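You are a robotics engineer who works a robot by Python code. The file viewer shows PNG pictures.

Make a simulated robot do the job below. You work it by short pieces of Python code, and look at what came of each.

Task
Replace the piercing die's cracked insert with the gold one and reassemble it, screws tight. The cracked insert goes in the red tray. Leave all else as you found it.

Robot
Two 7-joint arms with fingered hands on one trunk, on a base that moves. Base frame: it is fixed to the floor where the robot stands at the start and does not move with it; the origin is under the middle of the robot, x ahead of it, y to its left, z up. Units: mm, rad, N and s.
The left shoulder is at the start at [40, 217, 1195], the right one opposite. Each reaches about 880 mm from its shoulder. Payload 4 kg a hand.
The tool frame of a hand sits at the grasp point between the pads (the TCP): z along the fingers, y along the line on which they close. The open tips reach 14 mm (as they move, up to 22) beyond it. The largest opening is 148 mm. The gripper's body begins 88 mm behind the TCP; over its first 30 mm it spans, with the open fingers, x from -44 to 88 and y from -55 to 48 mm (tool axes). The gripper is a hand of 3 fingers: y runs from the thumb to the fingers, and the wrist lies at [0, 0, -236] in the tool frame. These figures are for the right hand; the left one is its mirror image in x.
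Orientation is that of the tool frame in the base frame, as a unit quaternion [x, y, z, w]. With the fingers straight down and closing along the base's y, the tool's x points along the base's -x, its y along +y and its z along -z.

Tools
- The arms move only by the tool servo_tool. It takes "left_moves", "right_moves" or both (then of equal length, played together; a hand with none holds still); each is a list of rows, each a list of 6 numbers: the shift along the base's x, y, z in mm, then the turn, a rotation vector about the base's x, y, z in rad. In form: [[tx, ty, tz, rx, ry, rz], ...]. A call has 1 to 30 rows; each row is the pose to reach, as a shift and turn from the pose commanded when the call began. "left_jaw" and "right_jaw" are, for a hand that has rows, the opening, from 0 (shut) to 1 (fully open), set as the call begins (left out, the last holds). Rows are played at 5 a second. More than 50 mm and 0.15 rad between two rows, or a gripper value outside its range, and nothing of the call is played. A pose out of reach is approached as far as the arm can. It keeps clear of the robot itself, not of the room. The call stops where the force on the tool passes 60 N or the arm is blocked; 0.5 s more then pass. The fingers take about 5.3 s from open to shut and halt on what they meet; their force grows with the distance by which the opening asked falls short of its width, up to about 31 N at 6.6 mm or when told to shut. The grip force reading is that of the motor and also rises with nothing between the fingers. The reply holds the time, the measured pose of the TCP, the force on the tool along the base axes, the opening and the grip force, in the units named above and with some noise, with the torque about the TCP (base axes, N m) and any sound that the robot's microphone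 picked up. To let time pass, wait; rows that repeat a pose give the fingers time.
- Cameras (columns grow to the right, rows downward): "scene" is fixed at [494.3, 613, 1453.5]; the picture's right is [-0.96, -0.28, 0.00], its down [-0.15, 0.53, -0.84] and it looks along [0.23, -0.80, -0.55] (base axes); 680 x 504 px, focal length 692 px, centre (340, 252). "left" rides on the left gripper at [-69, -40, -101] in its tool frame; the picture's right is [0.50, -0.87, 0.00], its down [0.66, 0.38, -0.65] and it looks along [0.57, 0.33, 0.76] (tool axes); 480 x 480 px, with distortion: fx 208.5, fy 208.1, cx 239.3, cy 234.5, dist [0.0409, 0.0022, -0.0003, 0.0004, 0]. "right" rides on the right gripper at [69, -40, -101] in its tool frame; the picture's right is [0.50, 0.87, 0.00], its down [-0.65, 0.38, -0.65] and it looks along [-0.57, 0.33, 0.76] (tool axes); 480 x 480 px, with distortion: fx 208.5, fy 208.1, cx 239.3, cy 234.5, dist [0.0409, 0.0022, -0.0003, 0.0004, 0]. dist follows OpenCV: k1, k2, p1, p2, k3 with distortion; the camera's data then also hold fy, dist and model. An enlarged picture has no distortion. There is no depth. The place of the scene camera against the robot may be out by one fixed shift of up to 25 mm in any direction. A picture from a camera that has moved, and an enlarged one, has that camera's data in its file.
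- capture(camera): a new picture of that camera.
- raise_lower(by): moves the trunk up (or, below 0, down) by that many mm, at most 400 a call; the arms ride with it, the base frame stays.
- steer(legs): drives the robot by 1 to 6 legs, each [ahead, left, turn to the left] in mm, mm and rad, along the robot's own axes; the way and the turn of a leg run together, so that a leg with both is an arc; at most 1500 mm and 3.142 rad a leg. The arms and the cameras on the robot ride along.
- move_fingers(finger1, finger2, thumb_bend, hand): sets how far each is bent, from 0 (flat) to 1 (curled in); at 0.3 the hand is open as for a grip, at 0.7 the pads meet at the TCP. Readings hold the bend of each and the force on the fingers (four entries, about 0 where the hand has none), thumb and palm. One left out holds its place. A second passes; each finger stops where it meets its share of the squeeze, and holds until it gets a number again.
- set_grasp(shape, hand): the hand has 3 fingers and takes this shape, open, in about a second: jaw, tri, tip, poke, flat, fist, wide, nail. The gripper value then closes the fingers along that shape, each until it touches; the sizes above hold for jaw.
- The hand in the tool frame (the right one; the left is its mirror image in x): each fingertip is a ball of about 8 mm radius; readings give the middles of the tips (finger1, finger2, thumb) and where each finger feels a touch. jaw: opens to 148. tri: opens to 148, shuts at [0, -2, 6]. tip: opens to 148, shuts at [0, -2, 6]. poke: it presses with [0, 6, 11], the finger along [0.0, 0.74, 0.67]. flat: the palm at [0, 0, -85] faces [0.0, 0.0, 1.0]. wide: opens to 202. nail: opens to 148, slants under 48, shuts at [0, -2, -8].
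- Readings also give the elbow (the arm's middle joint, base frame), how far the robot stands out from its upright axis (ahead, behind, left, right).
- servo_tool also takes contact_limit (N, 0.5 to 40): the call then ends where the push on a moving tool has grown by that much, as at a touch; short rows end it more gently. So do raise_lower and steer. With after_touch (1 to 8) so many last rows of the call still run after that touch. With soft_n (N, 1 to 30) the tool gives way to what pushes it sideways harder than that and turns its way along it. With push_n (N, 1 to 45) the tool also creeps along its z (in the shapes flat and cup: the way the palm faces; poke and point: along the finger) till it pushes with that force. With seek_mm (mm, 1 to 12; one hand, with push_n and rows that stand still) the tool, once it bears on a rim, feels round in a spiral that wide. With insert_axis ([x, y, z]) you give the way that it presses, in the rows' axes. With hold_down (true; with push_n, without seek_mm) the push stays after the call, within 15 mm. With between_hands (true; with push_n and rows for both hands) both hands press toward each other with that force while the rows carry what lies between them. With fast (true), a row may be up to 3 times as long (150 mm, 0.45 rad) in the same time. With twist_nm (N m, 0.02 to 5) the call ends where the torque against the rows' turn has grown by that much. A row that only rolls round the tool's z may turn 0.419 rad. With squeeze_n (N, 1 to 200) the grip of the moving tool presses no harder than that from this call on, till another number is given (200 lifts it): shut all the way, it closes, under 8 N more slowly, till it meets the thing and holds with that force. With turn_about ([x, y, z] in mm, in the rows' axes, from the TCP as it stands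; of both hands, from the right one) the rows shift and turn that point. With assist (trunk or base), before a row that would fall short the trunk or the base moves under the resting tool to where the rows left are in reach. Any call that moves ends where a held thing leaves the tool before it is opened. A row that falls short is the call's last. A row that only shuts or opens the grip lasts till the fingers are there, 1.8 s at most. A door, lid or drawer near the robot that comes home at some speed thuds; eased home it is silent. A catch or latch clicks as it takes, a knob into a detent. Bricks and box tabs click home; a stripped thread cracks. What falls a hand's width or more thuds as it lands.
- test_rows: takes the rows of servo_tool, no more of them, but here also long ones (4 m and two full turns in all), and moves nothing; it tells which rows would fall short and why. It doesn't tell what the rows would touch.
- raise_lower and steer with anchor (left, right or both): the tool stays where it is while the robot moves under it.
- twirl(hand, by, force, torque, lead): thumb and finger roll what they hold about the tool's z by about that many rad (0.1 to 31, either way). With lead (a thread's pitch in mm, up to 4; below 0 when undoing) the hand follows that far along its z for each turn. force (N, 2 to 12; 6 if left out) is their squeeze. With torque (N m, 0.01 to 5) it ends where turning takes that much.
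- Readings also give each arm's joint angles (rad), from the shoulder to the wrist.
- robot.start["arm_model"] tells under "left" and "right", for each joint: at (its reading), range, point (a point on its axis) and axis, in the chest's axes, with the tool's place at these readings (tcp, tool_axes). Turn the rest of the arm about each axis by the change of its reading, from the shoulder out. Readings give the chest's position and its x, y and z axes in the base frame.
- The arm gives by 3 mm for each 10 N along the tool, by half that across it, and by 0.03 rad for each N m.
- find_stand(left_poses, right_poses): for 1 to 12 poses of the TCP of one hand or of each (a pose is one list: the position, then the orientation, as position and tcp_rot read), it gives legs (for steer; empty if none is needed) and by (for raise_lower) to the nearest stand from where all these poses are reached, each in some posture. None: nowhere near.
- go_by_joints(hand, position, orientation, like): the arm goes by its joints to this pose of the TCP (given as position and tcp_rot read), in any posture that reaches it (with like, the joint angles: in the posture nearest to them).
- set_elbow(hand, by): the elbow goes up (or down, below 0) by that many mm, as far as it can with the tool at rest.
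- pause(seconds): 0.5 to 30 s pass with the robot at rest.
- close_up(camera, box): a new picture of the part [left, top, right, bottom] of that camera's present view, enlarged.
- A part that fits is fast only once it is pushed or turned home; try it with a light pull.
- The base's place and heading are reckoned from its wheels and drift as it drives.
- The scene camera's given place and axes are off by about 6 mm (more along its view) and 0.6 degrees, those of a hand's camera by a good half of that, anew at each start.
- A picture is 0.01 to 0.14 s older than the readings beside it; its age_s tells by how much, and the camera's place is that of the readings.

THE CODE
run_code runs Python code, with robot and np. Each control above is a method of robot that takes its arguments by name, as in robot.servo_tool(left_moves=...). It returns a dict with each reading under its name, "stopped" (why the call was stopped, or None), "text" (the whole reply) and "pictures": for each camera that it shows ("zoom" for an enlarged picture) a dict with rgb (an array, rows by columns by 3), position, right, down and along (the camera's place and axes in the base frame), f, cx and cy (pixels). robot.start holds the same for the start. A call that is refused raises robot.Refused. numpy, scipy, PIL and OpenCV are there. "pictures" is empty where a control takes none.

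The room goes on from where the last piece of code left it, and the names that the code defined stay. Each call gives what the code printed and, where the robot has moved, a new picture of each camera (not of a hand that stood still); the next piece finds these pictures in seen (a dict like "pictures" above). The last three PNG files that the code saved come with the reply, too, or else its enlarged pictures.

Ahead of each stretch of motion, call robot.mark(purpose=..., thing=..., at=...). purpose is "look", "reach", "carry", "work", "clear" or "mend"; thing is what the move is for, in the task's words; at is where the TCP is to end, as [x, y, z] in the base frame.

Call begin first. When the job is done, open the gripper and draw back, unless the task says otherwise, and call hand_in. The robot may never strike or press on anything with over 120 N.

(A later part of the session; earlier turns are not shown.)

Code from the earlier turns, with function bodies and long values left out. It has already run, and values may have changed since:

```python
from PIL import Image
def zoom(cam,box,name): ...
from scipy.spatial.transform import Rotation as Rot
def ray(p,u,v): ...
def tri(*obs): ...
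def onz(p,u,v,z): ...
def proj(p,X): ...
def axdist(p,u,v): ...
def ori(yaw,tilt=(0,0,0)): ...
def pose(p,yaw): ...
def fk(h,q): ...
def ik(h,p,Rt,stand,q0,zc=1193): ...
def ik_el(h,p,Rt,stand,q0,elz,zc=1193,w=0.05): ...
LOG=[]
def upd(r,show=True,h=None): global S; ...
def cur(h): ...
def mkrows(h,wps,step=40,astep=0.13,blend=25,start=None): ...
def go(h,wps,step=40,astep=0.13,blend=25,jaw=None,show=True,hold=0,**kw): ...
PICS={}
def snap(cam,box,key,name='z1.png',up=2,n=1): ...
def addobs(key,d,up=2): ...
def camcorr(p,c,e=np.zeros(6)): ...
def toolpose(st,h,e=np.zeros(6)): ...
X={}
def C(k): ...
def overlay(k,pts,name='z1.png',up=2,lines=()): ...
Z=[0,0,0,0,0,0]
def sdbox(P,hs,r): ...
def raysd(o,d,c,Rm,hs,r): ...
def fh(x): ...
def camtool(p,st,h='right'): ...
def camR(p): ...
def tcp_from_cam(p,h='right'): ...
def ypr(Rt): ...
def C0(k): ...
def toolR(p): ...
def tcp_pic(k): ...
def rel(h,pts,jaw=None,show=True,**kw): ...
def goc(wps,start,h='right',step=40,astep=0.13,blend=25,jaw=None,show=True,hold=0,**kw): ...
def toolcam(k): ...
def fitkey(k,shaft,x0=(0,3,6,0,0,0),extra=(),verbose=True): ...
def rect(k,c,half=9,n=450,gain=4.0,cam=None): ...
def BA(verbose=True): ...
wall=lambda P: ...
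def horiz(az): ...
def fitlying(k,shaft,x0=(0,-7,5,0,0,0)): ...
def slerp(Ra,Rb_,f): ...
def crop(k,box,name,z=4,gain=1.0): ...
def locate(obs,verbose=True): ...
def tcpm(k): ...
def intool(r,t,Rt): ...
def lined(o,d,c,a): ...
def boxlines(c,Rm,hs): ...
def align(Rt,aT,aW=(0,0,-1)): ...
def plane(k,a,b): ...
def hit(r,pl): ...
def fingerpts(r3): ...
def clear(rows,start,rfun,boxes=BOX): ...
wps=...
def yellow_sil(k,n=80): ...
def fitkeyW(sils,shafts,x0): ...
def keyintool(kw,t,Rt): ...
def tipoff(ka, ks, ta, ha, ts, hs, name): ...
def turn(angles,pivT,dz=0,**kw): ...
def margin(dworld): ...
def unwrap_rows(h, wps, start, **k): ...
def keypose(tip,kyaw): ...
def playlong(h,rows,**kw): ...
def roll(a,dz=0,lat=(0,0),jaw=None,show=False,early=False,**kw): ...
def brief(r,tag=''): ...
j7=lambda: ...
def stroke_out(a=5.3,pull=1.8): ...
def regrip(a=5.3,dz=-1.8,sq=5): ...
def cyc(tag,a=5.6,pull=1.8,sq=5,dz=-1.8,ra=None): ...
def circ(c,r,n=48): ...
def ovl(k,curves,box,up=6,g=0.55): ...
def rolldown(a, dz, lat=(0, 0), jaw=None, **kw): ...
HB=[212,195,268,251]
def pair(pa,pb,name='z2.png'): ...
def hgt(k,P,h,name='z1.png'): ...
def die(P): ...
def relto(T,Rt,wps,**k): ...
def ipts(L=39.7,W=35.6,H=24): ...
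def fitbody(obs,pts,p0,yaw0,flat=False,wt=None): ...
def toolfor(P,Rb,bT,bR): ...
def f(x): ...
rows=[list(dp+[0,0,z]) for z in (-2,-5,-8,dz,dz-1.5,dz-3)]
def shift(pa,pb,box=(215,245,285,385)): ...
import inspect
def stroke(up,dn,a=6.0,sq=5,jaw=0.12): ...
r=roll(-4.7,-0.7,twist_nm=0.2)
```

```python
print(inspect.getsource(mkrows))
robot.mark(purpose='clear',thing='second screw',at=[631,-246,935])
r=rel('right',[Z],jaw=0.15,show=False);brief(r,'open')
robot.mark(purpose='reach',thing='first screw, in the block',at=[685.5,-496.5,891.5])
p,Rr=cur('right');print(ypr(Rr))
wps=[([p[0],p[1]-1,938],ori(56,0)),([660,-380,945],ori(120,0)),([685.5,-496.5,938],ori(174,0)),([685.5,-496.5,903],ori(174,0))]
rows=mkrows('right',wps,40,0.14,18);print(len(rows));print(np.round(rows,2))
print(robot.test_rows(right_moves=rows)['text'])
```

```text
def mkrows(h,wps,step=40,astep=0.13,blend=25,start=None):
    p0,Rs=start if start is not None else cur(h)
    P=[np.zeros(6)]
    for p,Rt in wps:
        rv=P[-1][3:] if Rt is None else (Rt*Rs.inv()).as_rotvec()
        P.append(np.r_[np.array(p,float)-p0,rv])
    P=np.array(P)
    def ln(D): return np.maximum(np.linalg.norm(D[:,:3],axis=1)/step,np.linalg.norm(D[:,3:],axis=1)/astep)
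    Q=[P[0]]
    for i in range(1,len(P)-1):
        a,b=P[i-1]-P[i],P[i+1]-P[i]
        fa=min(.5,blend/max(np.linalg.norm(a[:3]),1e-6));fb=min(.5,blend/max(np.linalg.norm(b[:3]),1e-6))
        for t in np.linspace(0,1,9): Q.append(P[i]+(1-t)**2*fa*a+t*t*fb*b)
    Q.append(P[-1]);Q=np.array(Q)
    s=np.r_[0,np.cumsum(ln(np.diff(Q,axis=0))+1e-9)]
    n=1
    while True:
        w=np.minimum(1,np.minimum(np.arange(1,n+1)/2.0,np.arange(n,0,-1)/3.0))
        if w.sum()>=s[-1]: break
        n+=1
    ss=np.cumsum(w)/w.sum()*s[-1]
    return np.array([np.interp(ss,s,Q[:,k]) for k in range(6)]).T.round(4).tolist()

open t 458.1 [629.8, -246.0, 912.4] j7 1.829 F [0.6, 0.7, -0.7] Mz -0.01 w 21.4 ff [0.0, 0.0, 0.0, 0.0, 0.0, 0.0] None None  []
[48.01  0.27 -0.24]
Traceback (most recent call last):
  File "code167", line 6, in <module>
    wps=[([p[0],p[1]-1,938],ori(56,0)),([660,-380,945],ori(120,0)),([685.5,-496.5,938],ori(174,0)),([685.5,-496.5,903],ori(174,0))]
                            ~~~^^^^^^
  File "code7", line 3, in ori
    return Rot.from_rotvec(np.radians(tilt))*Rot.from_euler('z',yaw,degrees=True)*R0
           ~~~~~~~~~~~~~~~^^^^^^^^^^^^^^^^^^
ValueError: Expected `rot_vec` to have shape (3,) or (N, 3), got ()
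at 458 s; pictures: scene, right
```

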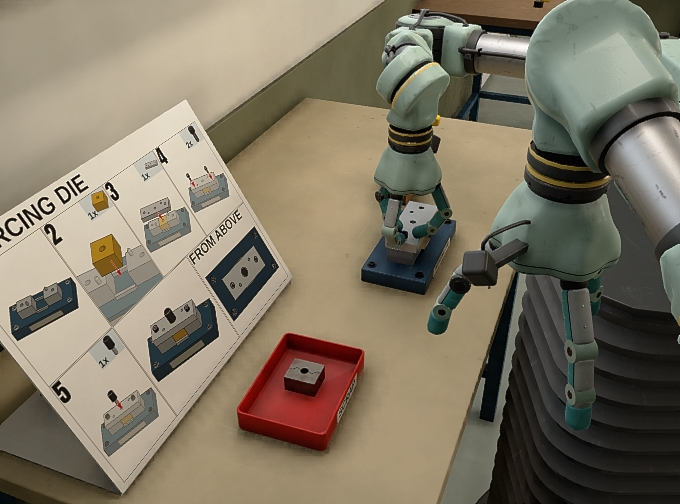

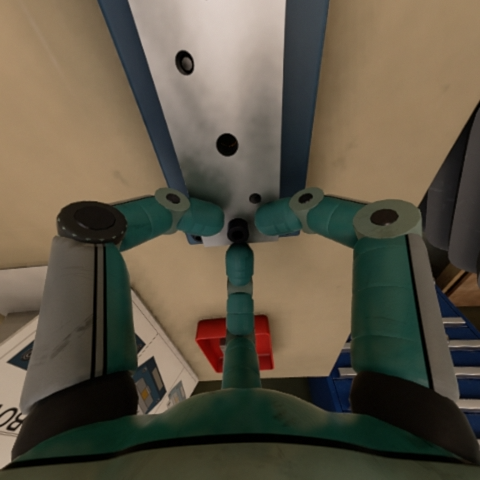

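```python
p,Rr=cur('right')
wps=[([p[0],p[1],942],ori(54)),([660,-380,948],ori(120)),([685.5,-496.5,936],ori(174)),([685.5,-496.5,903],ori(174))]
rows=mkrows('right',wps,40,0.14,14);print(len(rows))
t=robot.test_rows(right_moves=rows)['text'];print(t)
r=go('right',wps,astep=0.14,blend=14)
snap('right',[140,60,340,260],'b1r','z1.png',n=2)
snap('scene',[372,148,432,193],'b1s','z2.png',n=2)
for n in ['k_nl','k_nr','k_fl','k_fr','h1','h2','h3','h4']:
    print(n,X[n],np.round(proj(C('b1r'),X[n])*2))
```

```text
18
every row is in reach
right fingertips at the last pose, as now bent (base frame): [[700.0, -506.0, 911.0], [667.0, -503.0, 911.0], [687.0, -477.0, 911.0]]
t 462.7 stopped: None
  right [684.6, -497.5, 902.9] ypr [173.81   0.44   0.37] F [-0.2, -0.5, 0.2] M [0.02, 0.01, 0.04] w 21.2 gf 0.0
    tips [[16.2, 8.5, -7.8], [-16.7, 9.1, -7.8], [-0.3, -18.8, -8.6]] bend [0.7, 0.69, 0.58] ff [0.1, 0.1, 0.0, 0.0, 0.0, 0.0] q [1.817, 1.335, -1.819, 2.084, -2.11, 1.862, -1.04]
    {"right joints allow a turn about the tool's z of": [4.189, -1.92]}
k_nl [ 712.92 -452.61  890.36] [184. 375.]
k_nr [ 663.43 -447.45  890.38] [ 62. 714.]
k_fl [ 698.13 -592.03  890.31] [1079.  859.]
k_fr [ 648.27 -586.91  890.32] [ 846. 1037.]
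h1 [ 686.63 -464.81  890.4 ] [233. 619.]
h2 [ 683.15 -497.86  890.4 ] [466. 728.]
h3 [ 679.24 -533.69  890.42] [680. 828.]
h4 [ 674.59 -575.7   890.4 ] [891. 927.]
at 463 s; pictures: scene, right, z1.png, z2.png
```

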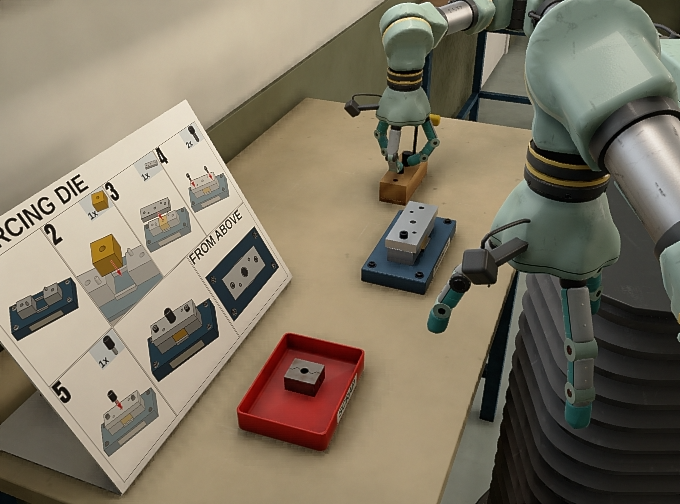

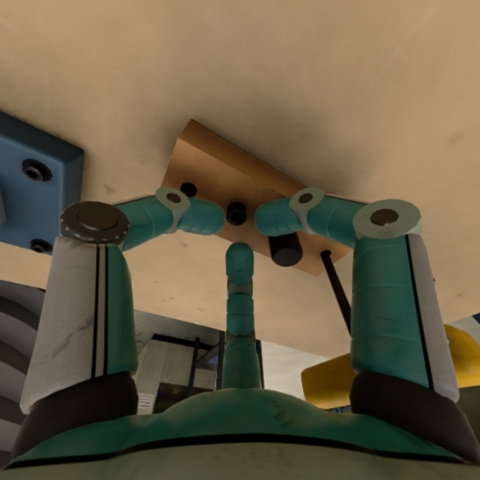

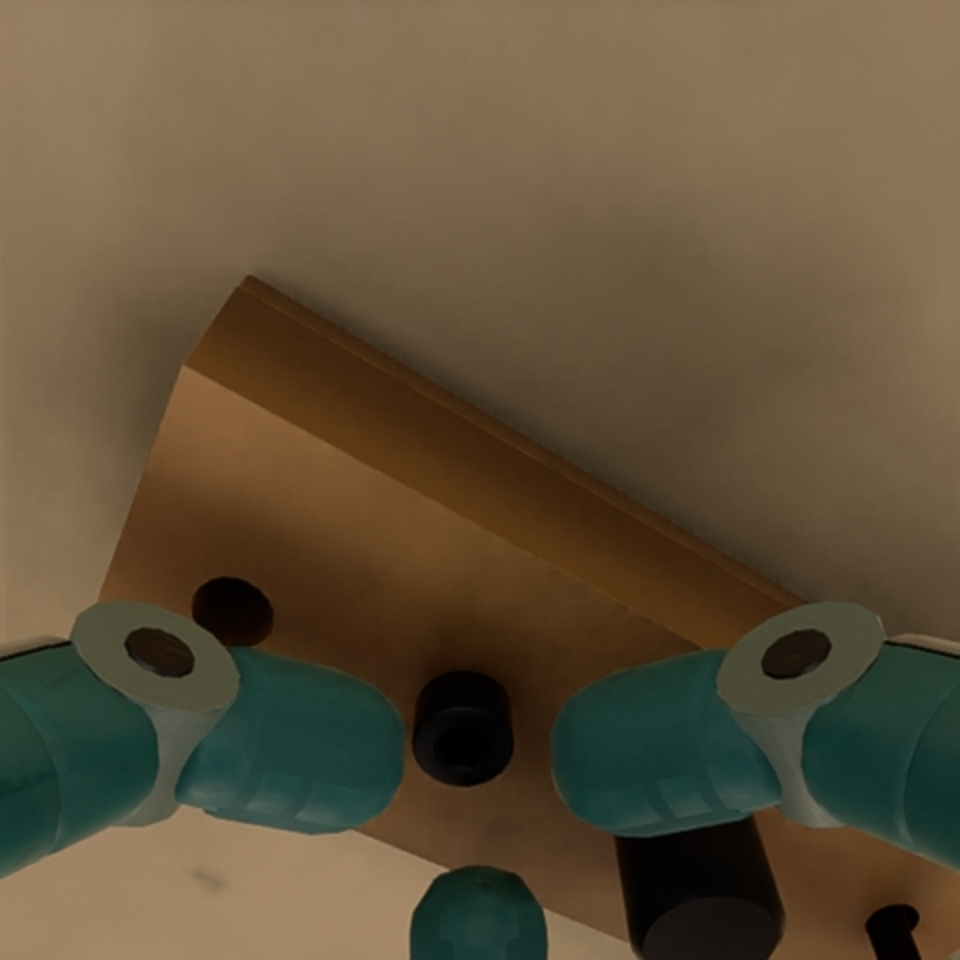

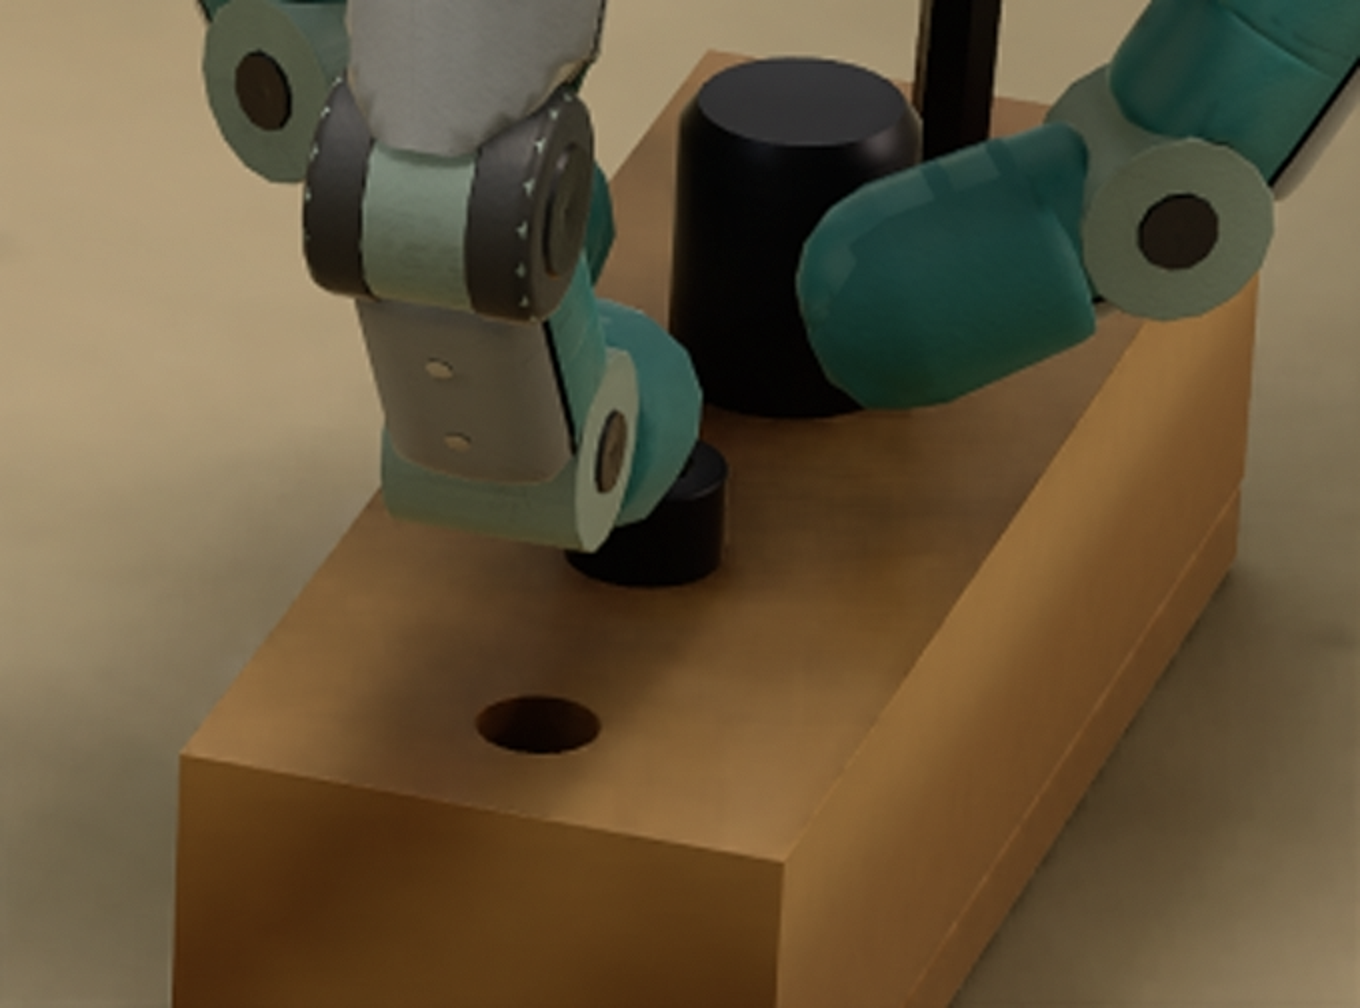

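```python
X['sB2']=onz(C('b1s'),647/2,462/2,898.1) if len(inspect.signature(onz).parameters)==4 else onz(C('b1s'),(647/2,462/2),898.1)
print(X['sB2'])
T,Rt=locate({'b1r':{'k_nl':(185,365),'h1':(232,612),'h4':(892,921),'sB2':(464,744)}})
print(T,ypr(Rt),'offset',X['sB2']-T)
for l in LOG:
    if 385<l['time']<418:
        print(l['time'],l['right_shape'],np.round(l['right_position'],1),np.round(ypr(Rot.from_quat(l['right_tcp_rot'])),1),'F',l['right_force'],'w',l['right_gripper_width'],l['right_finger forces'])
```

```text
[ 684.79 -497.86  898.1 ]
loc e [-0.54 -0.5   0.85  0.14 -0.02 -0.04] max res 5.0
[ 684.44 -499.82  903.63] [173.69   0.39   0.28] offset [ 0.34  1.96 -5.53]
386.3 tip [ 628.6 -271.9  914.9] [174.   -0.2  -2. ] F [0.1, 0.7, -2.4] w 65.8 [20.6, 21.2, 0.0, 0.0, 8.2, 0.0]
388.2 tip [ 627.5 -272.1  913.9] [174.   -0.2  -2. ] F [0.7, 0.4, 0.6] w 104.2 [0.0, 0.1, 0.1, 0.0, 0.0, 0.1]
389.3 tip [ 629.4 -275.2  940.1] [174.   -0.2  -1.8] F [-0.2, -0.1, -0.9] w 104.2 [0.0, 0.1, 0.1, 0.1, 0.0, 0.0]
392.4 tip [ 687.2 -463.8  917.6] [157.   -0.1   0.1] F [-1.2, -0.2, -0.2] w 20.5 [0.1, 0.1, 0.0, 0.0, 0.1, 0.0]
394.2 tip [ 686.8 -463.5  904.6] [157.   -0.1   0.1] F [-0.5, -0.6, 0.6] w 20.8 [0.7, 0.7, 0.0, 0.0, 0.0, 0.1]
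395.9 tip [ 686.5 -463.6  907.1] [156.9  -0.2   0.1] F [-0.5, -1.3, 7.6] w 9.5 [5.6, 6.2, 0.0, 0.1, 4.5, 0.1]
397.0 tip [ 685.8 -463.5  914.9] [157.   -0.1   0.1] F [-0.4, 1.0, 0.4] w 0.0 [0.0, 0.0, 0.1, 0.0, 0.0, 0.1]
397.9 tip [ 685.6 -462.1  921.1] [157.   -0.1   0.1] F [0.1, 0.0, -0.2] w 0.0 [0.0, 0.0, 0.0, 0.0, 0.1, 0.0]
398.8 nail [ 685.6 -462.1  921. ] [157.   -0.1   0.1] F [1.4, 0.1, 0.8] w 138.9 [0.0, 0.0, 0.0, 0.0, 0.0, 0.1]
402.0 nail [ 685.6 -462.1  920.9] [157.   -0.1   0.1] F [0.8, -0.7, -0.8] w 22.2 [0.0, 0.0, 0.1, 0.0, 0.0, 0.0]
403.5 nail [ 686.4 -461.5  899.4] [157.   -0.1   0.1] F [0.1, 0.6, -0.4] w 22.3 [0.1, 0.0, 0.0, 0.0, 0.0, 0.0]
404.3 nail [ 687.6 -461.4  891.8] [157.   -0.1   0.1] F [0.2, -0.4, 0.0] w 22.3 [0.0, 0.0, 0.1, 0.1, 0.0, 0.0]
405.1 nail [ 687.8 -461.5  888.4] [156.9  -0.1   0.1] F [-0.5, -1.7, 3.9] w 22.2 [2.4, 1.3, 0.0, 0.0, 0.3, 0.0]
406.5 nail [ 687.8 -461.2  888. ] [157.   -0.1   0.1] F [-0.5, -0.4, 2.4] w 9.9 [4.1, 4.1, 0.0, 0.0, 3.6, 0.1]
407.3 nail [ 687.  -461.3  898.4] [157.   -0.2   0.2] F [0.5, 0.0, 0.0] w 9.9 [2.6, 2.6, 0.0, 0.0, 2.5, 0.0]
408.8 nail [ 686.7 -462.8  905.7] [157.   -0.1   0.1] F [0.2, -0.4, -0.7] w 9.6 [2.8, 2.5, 0.0, 0.0, 2.4, 0.1]
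410.8 nail [ 686.8 -462.8  905.7] [157.   -0.1   0.1] F [0.4, -0.5, -0.2] w 9.5 [2.9, 3.2, 0.0, 0.0, 2.5, 0.0]
414.4 nail [ 631.6 -242.   935.2] [157.   -0.1   0.1] F [1.1, 0.1, -0.4] w 9.5 [2.7, 3.2, 0.0, 0.0, 3.1, 0.0]
416.6 nail [ 630.2 -244.5  918.2] [157.   -0.1   0.1] F [0.9, 1.3, 1.8] w 9.1 [2.9, 2.8, 0.0, 0.0, 4.6, 0.0]
at 463 s; pictures: none, as the robot has not moved
```

```python
T,Rt=locate({'b1r':{'k_nl':(185,365),'h1':(232,612),'h4':(892,921)}})
def onz2(k,U,V,z):
    return onz(C(k),U/2,V/2,z) if len(inspect.signature(onz).parameters)==4 else onz(C(k),(U/2,V/2),z)
h=onz2('b1r',464,744,898.1);print(T,h,h-T)
snap('right',[212,188,262,238],'b1h',None,n=3)
im=(np.clip((PICS['b1h']['rgb']/255.)**0.5,0,1)*255).astype(np.uint8);Image.fromarray(im).resize((960,960),Image.BICUBIC).save('z1.png')
```

```text
loc e [-0.82 -0.27  0.42 -0.03 -0.01 -0.  ] max res 1.5
[ 684.17 -499.59  903.2 ] [ 684.67 -496.87  898.1 ] [ 0.5   2.72 -5.1 ]
at 463 s; pictures: z1.png
```

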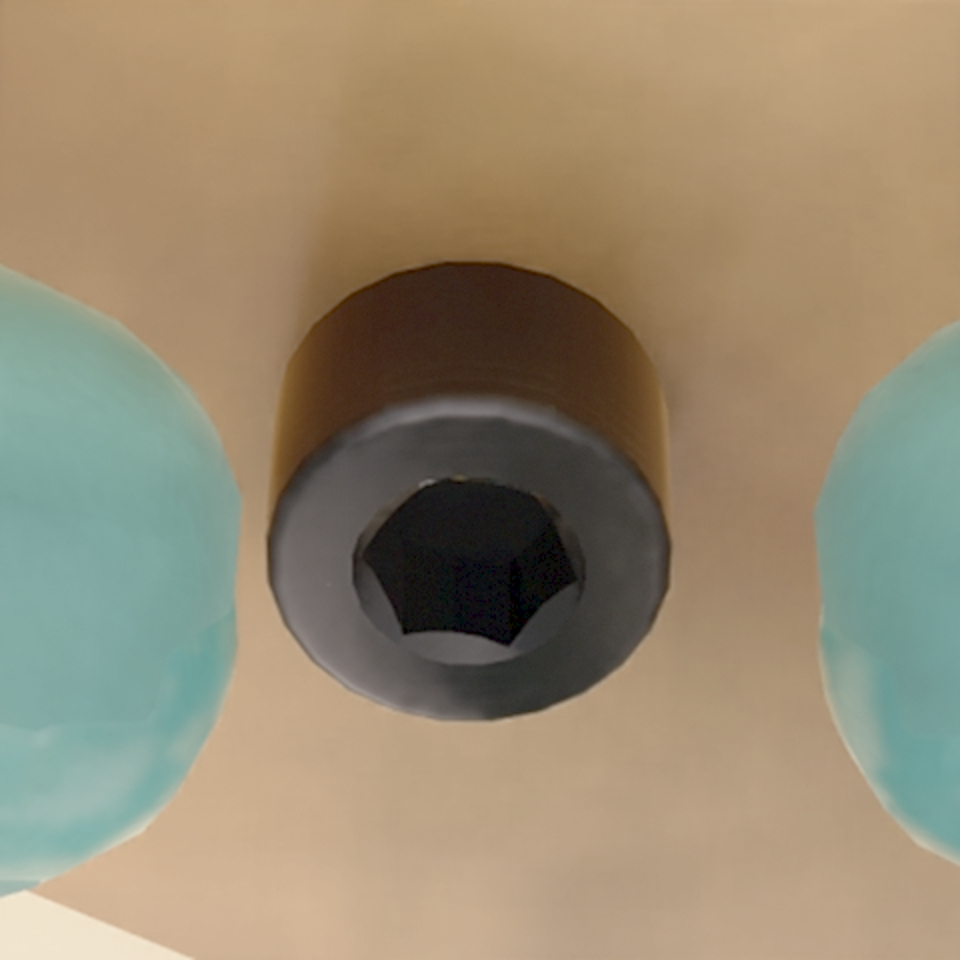

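```python
r=rel('right',[[0.3,1.6,-2],[0.5,2.4,-6],[0.5,2.4,-10],[0.5,2.4,-11.4]],show=False);brief(r,'down')
assert abs(r['right_force'][2])<4
r=rel('right',[Z]*3,push_n=4,hold_down=True,show=False);brief(r,'stand')
assert r['right_position'][2]<891
r=rel('right',[Z,Z],jaw=0,squeeze_n=5,push_n=4,show=False);brief(r,'shut')
assert r['right_gripper_width']>7.5
robot.mark(purpose='carry',thing='first screw: from the block into the plate',at=[620.3,-338.2,918.2])
r=rel('right',[[0,0,4],[0,0,11],[0,0,18]],show=False);brief(r,'lift')
snap('right',[190,150,290,250],'b2r','z1.png')
snap('scene',[372,148,432,193],'b2s','z2.png')
```

```text
down t 464.0 [686.5, -494.1, 891.7] j7 -1.018 F [0.6, -0.2, 0.3] Mz -0.01 w 21.2 ff [0.0, 0.0, 0.1, 0.0, 0.1, 0.0] None None  []
stand t 464.9 [686.9, -493.7, 890.4] j7 -1.014 F [0.2, 0.3, 4.0] Mz 0.0 w 21.7 ff [0.8, 1.1, 0.0, 0.0, 2.2, 0.0] [[15.7, 8.9, -0.7], [-12.7, 10.0, 0.4], [1.5, -16.9, 0.2]] None  []
shut t 466.3 [684.9, -494.5, 889.6] j7 -1.014 F [0.6, -0.7, 2.5] Mz -0.03 w 10.4 ff [4.4, 4.5, 0.1, 0.1, 3.0, 0.0] [[5.6, 4.1, -6.3], [-6.0, 2.4, -5.0], [0.4, -5.9, -5.4]] None  []
lift t 467.4 [686.4, -493.4, 906.4] j7 -1.04 F [-0.8, -0.4, -0.9] Mz 0.0 w 10.5 ff [3.1, 3.4, 0.0, 0.0, 2.2, 0.0] [[5.1, 3.3, -6.0], [-4.9, 3.2, -5.9], [0.0, -5.4, -8.2]] None  []
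at 467 s; pictures: scene, right, z1.png, z2.png
```

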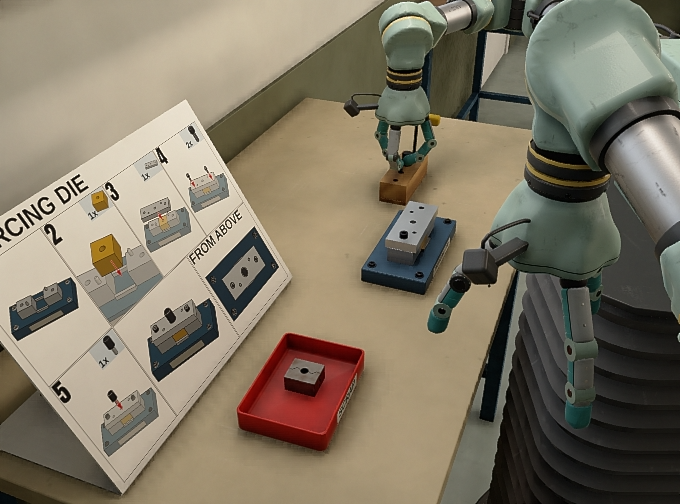

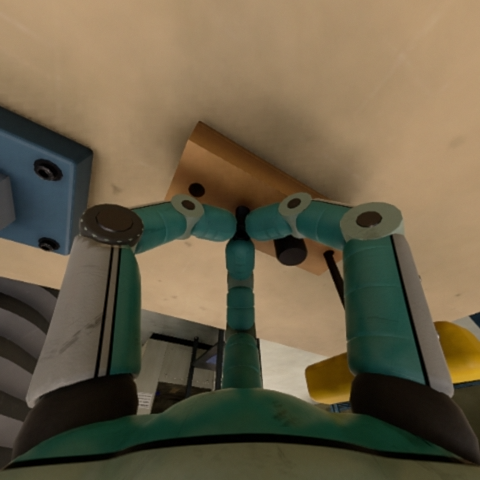

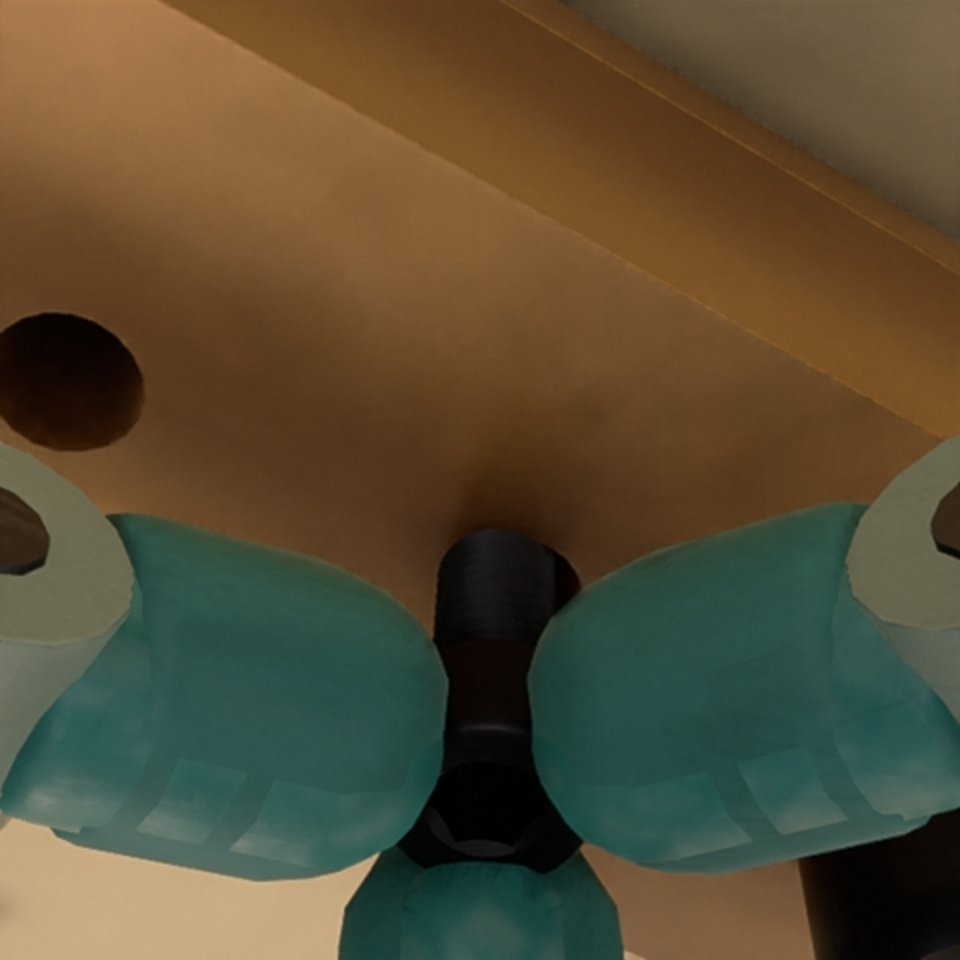

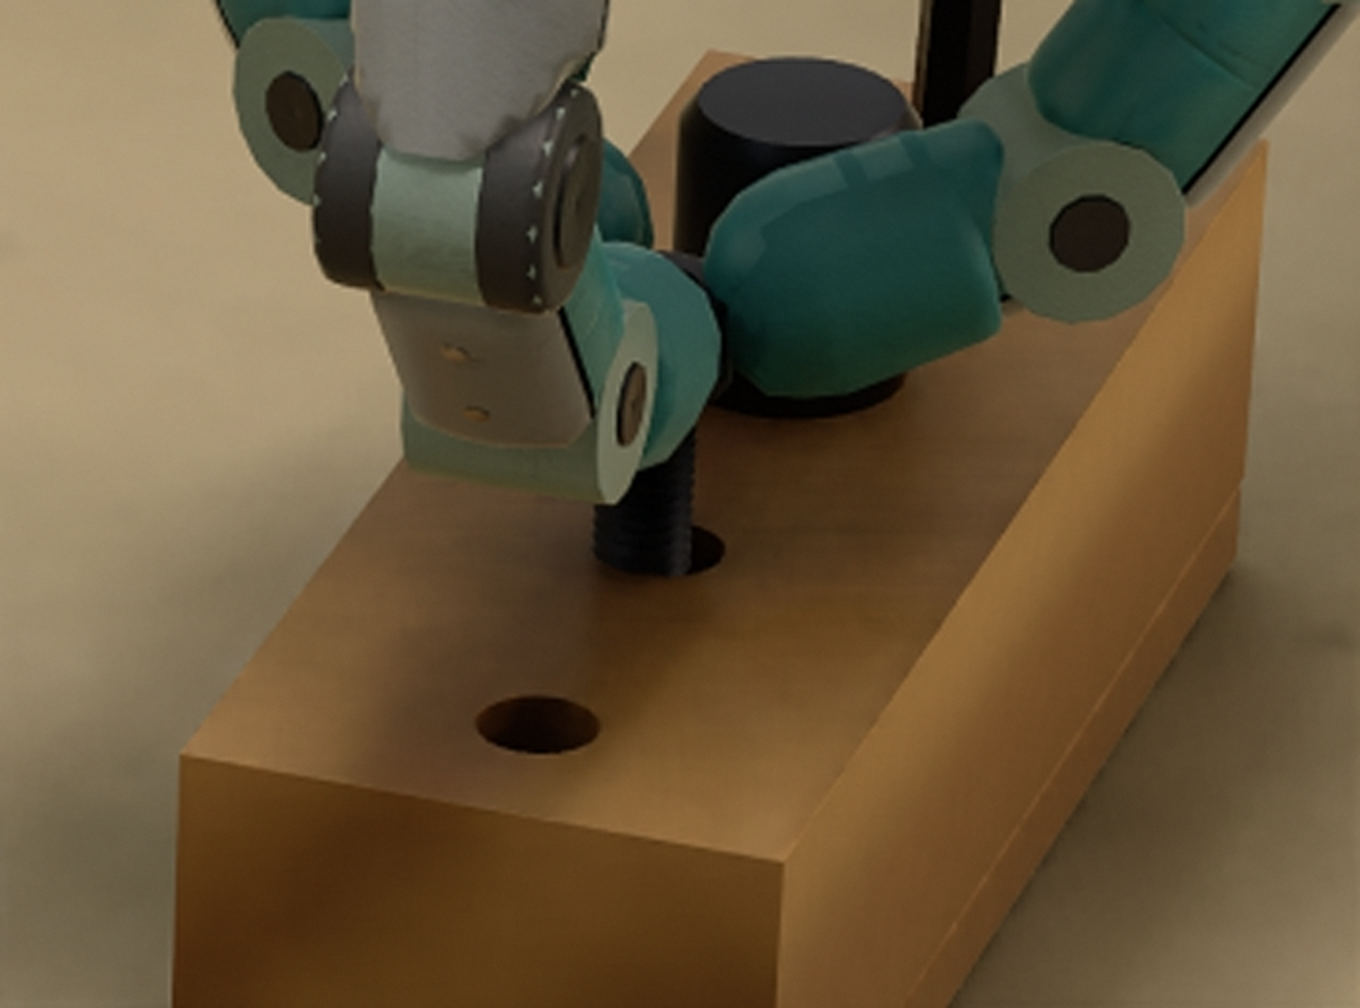

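```python
p,Rr=cur('right')
wps=[([p[0],p[1]+2,945],ori(180)),([650,-410,956],ori(240)),([620.3,-338.5,952],ori(292)),([620.3,-338.5,935],ori(296))]
rows=mkrows('right',wps,30,0.135,14);print(len(rows))
t=robot.test_rows(right_moves=rows)['text'];print(t)
assert t.startswith('every')
r=go('right',wps,step=30,astep=0.135,blend=14)
snap('right',[190,150,290,250],'b3r','z1.png',n=2)
snap('scene',[395,180,455,225],'b3s','z2.png',n=2)
print(proj(C('b3r'),X['hB'])*2,proj(C('b3s'),X['hB'])*2)
```

```text
18
every row is in reach
right fingertips at the last pose, as now bent (base frame): [[621.0, -326.0, 943.0], [630.0, -346.0, 943.0], [609.0, -344.0, 943.0]]
t 471.5 stopped: None
  right [620.3, -338.8, 935.2] ypr [-64.01   0.01   0.41] F [-0.4, 0.4, -0.8] M [0.01, -0.03, -0.01] w 9.8 gf 4.9
    tips [[10.0, 5.3, -9.1], [-10.9, 5.3, -9.1], [0.3, -11.9, -9.0]] bend [0.73, 0.73, 0.61] ff [2.7, 3.3, 0.0, 0.1, 3.1, 0.0] q [1.906, 0.935, -1.815, 2.334, -1.948, 1.742, -2.494]
    {'right_touch': [[5.6, 3.3, -7.0], [-5.1, 2.6, -7.2], [-0.1, -5.8, -6.4]], "right joints allow a turn about the tool's z of": [6.109, -0.524]}
[469.   495.15] [600.89 624.11]
at 471 s; pictures: scene, right, z1.png, z2.png
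```

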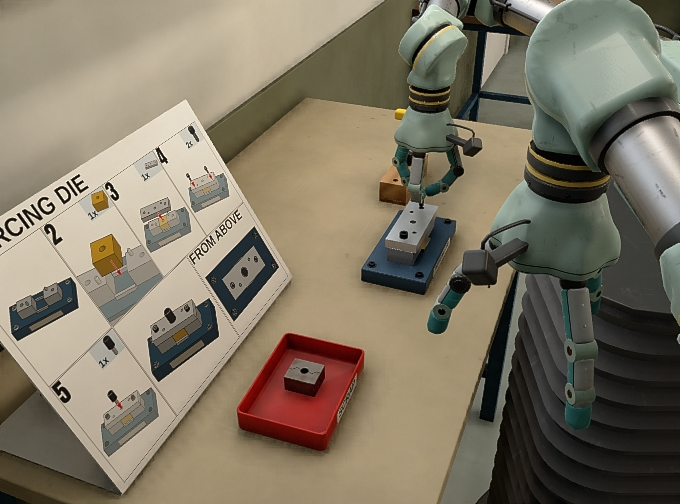

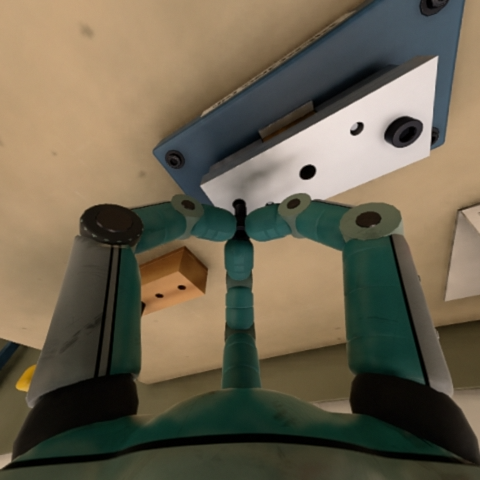

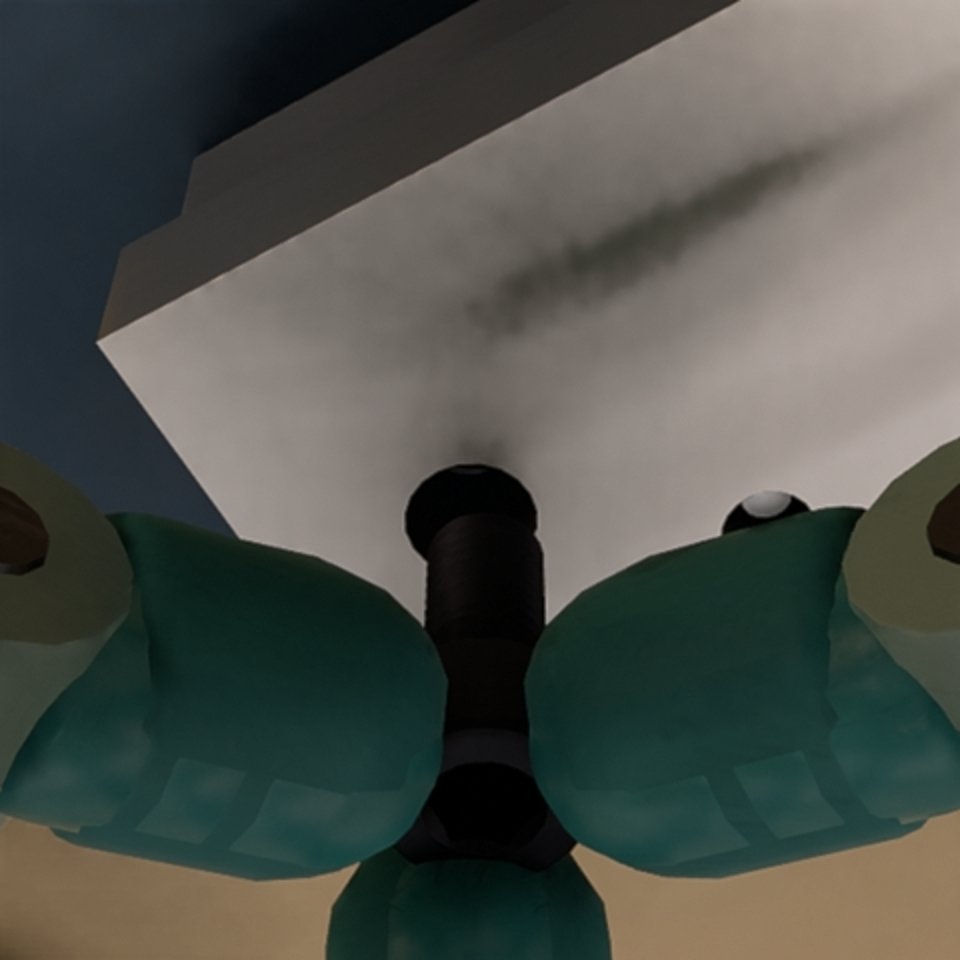

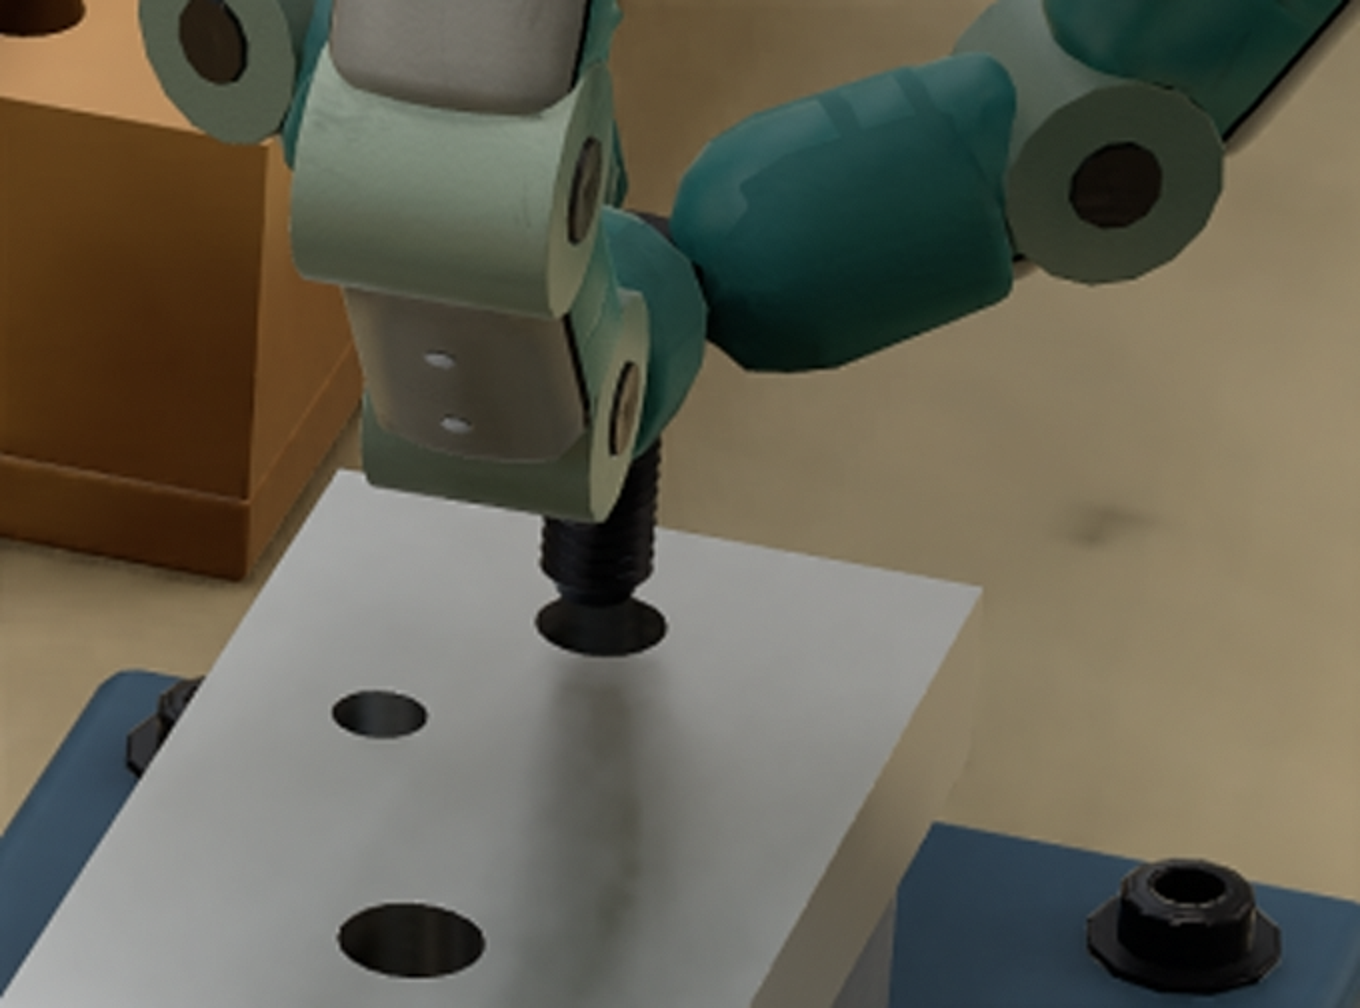

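```python
d=tipoff('b3r','b3s',(485,563),(471,520),(597,566),(601,626),'hB')
```

```text
offset [-0.59 -0.7  -5.32] res px [0.51 1.39 1.18 0.96]
at 471 s; pictures: none, as the robot has not moved
```

```python
dx,dy=-0.6,-0.7
r=rel('right',[[dx,dy,-1],[dx,dy,-2.5],[dx,dy,-5],[dx,dy,-8],[dx,dy,-11],[dx,dy,-14],[dx,dy,-16],[dx,dy,-17.5],[dx,dy,-18.5]],contact_limit=2.5,show=False);brief(r,'in')
snap('scene',[402,188,442,218],'b4',None,n=2);hgt('b4',X['hB'],5.0)
snap('right',HB,'b4r','z2.png')
```

```text
in t 473.9 [619.4, -338.4, 918.2] j7 -2.471 F [-0.3, 0.5, 0.8] Mz 0.0 w 10.1 ff [3.8, 3.2, 0.1, 0.0, 2.5, 0.0] [[5.3, 3.0, -6.7], [-5.7, 3.0, -5.6], [-1.1, -5.0, -7.8]] stopped in row 9 (right hand): the force on the tool changed by as much as was asked; the commanded pose now lies on the row's line, as far along as the tool got  []
at 474 s; pictures: scene, right, z1.png, z2.png
```

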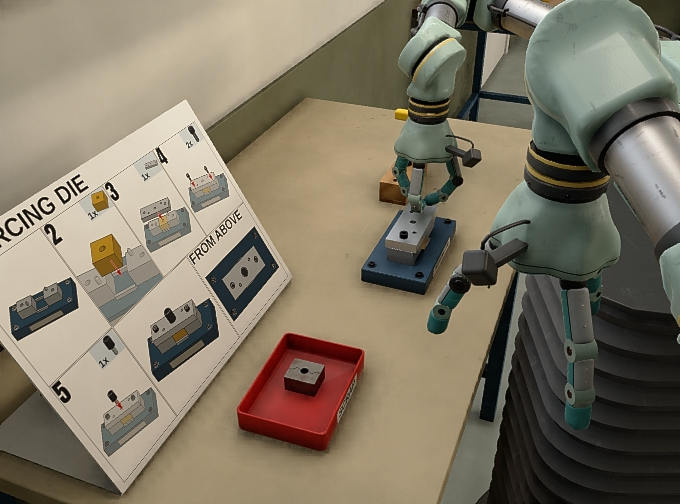

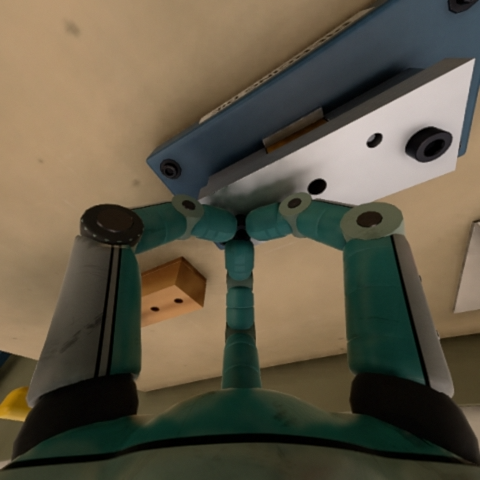

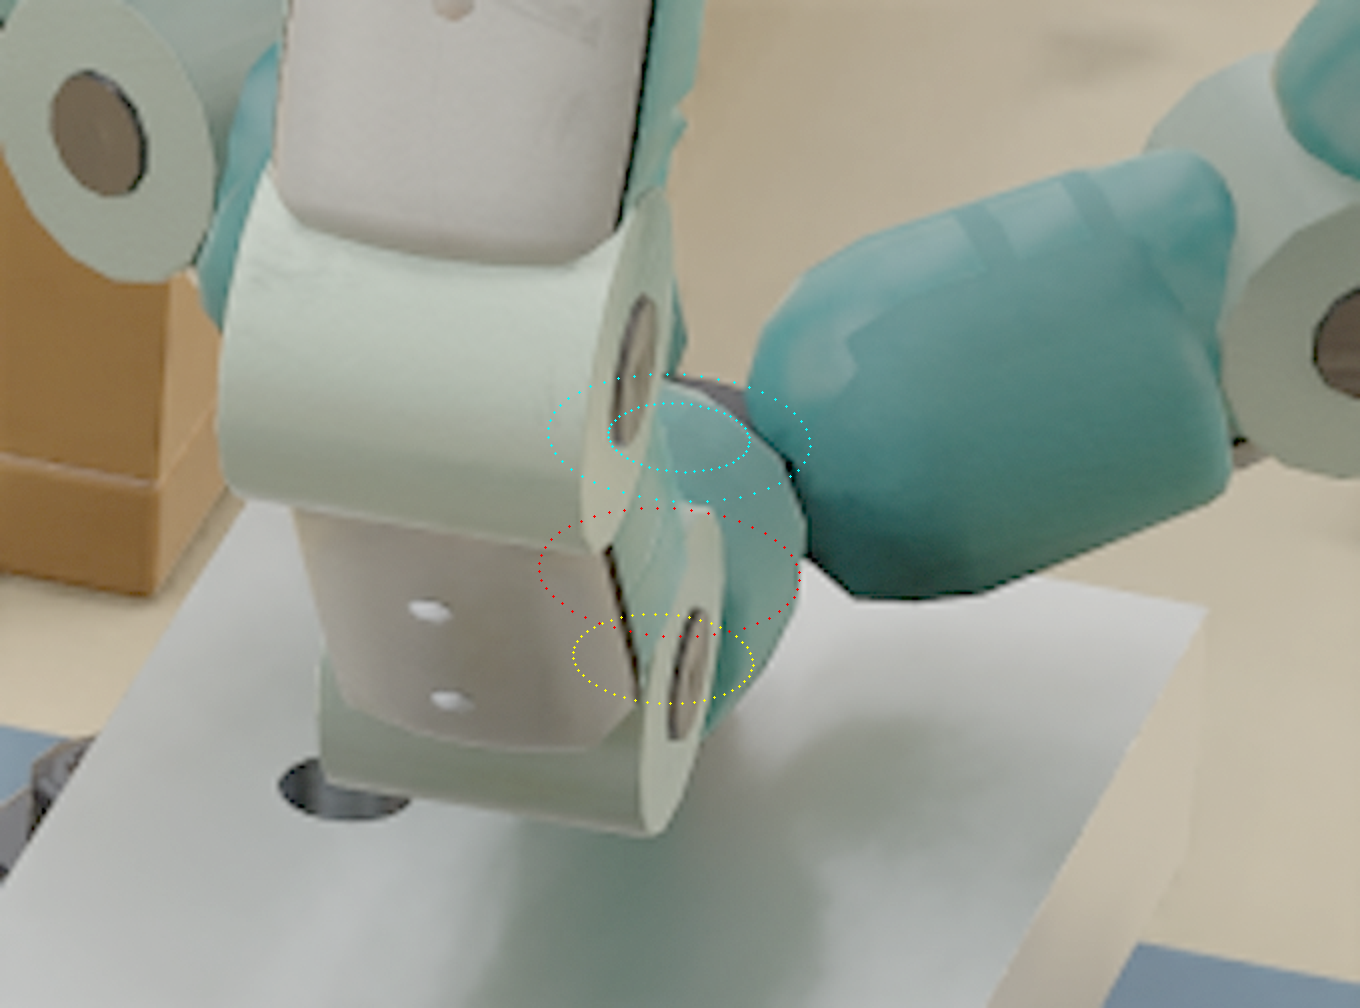

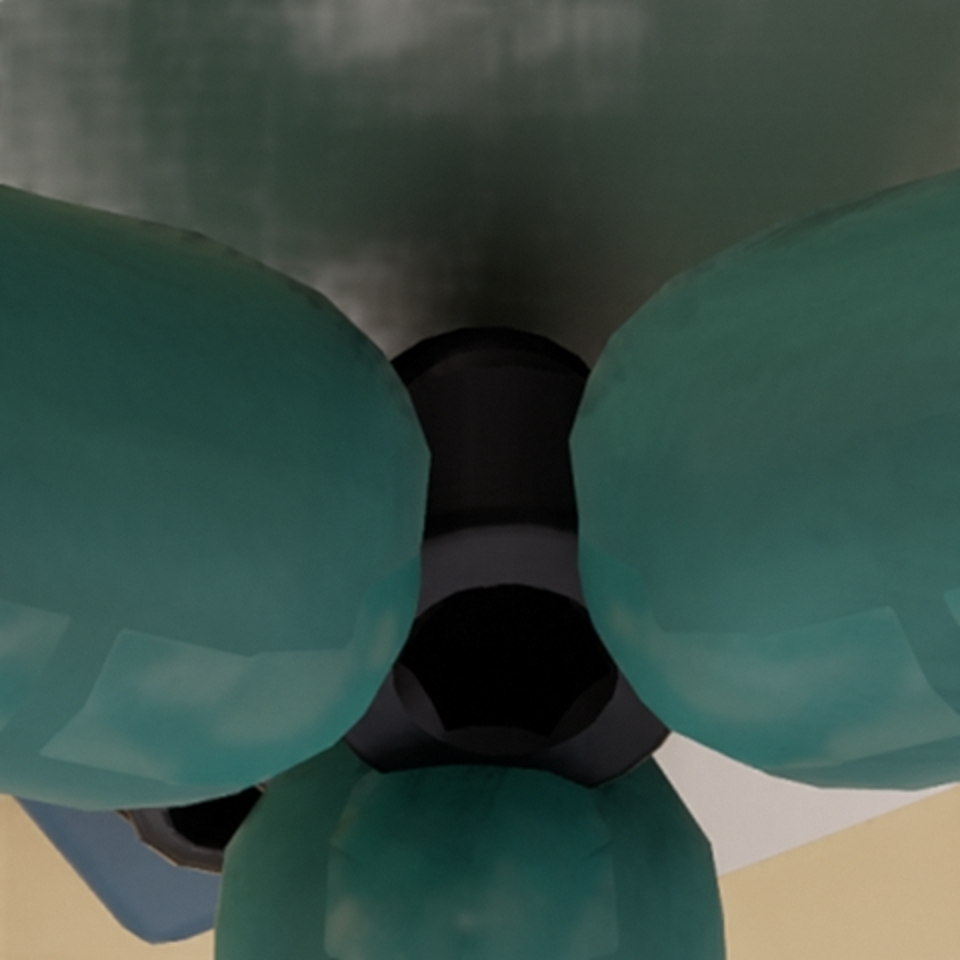

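```python
robot.mark(purpose='work',thing='first screw: turn it into the die by hand',at=[620,-338.4,913.5])
r=roll(-5.85,-1.8,lat=(0.4,0));brief(r,'cw')
print(r['right_joint angles'],r['right_elbow'],r["right joints allow a turn about the tool's z of"])
snap('scene',[402,188,442,218],'b5',None,n=2);hgt('b5',X['hB'],3.85)
snap('right',HB,'b5r','z2.png')
```

```text
cw t 477.6 [619.4, -337.3, 916.5] j7 2.904 F [1.8, 3.1, 3.4] Mz -0.01 w 9.8 ff [4.3, 5.1, 0.1, 0.0, 2.2, 0.0] [[4.9, 2.9, -6.9], [-6.8, 2.5, -6.0], [1.0, -4.7, -7.4]] None  []
[1.18, 0.859, -0.955, 2.344, -2.581, 2.569, 2.904] [613.7, -598.2, 1046.2] [0.349, -6.283]
at 478 s; pictures: scene, right, z1.png, z2.png
```

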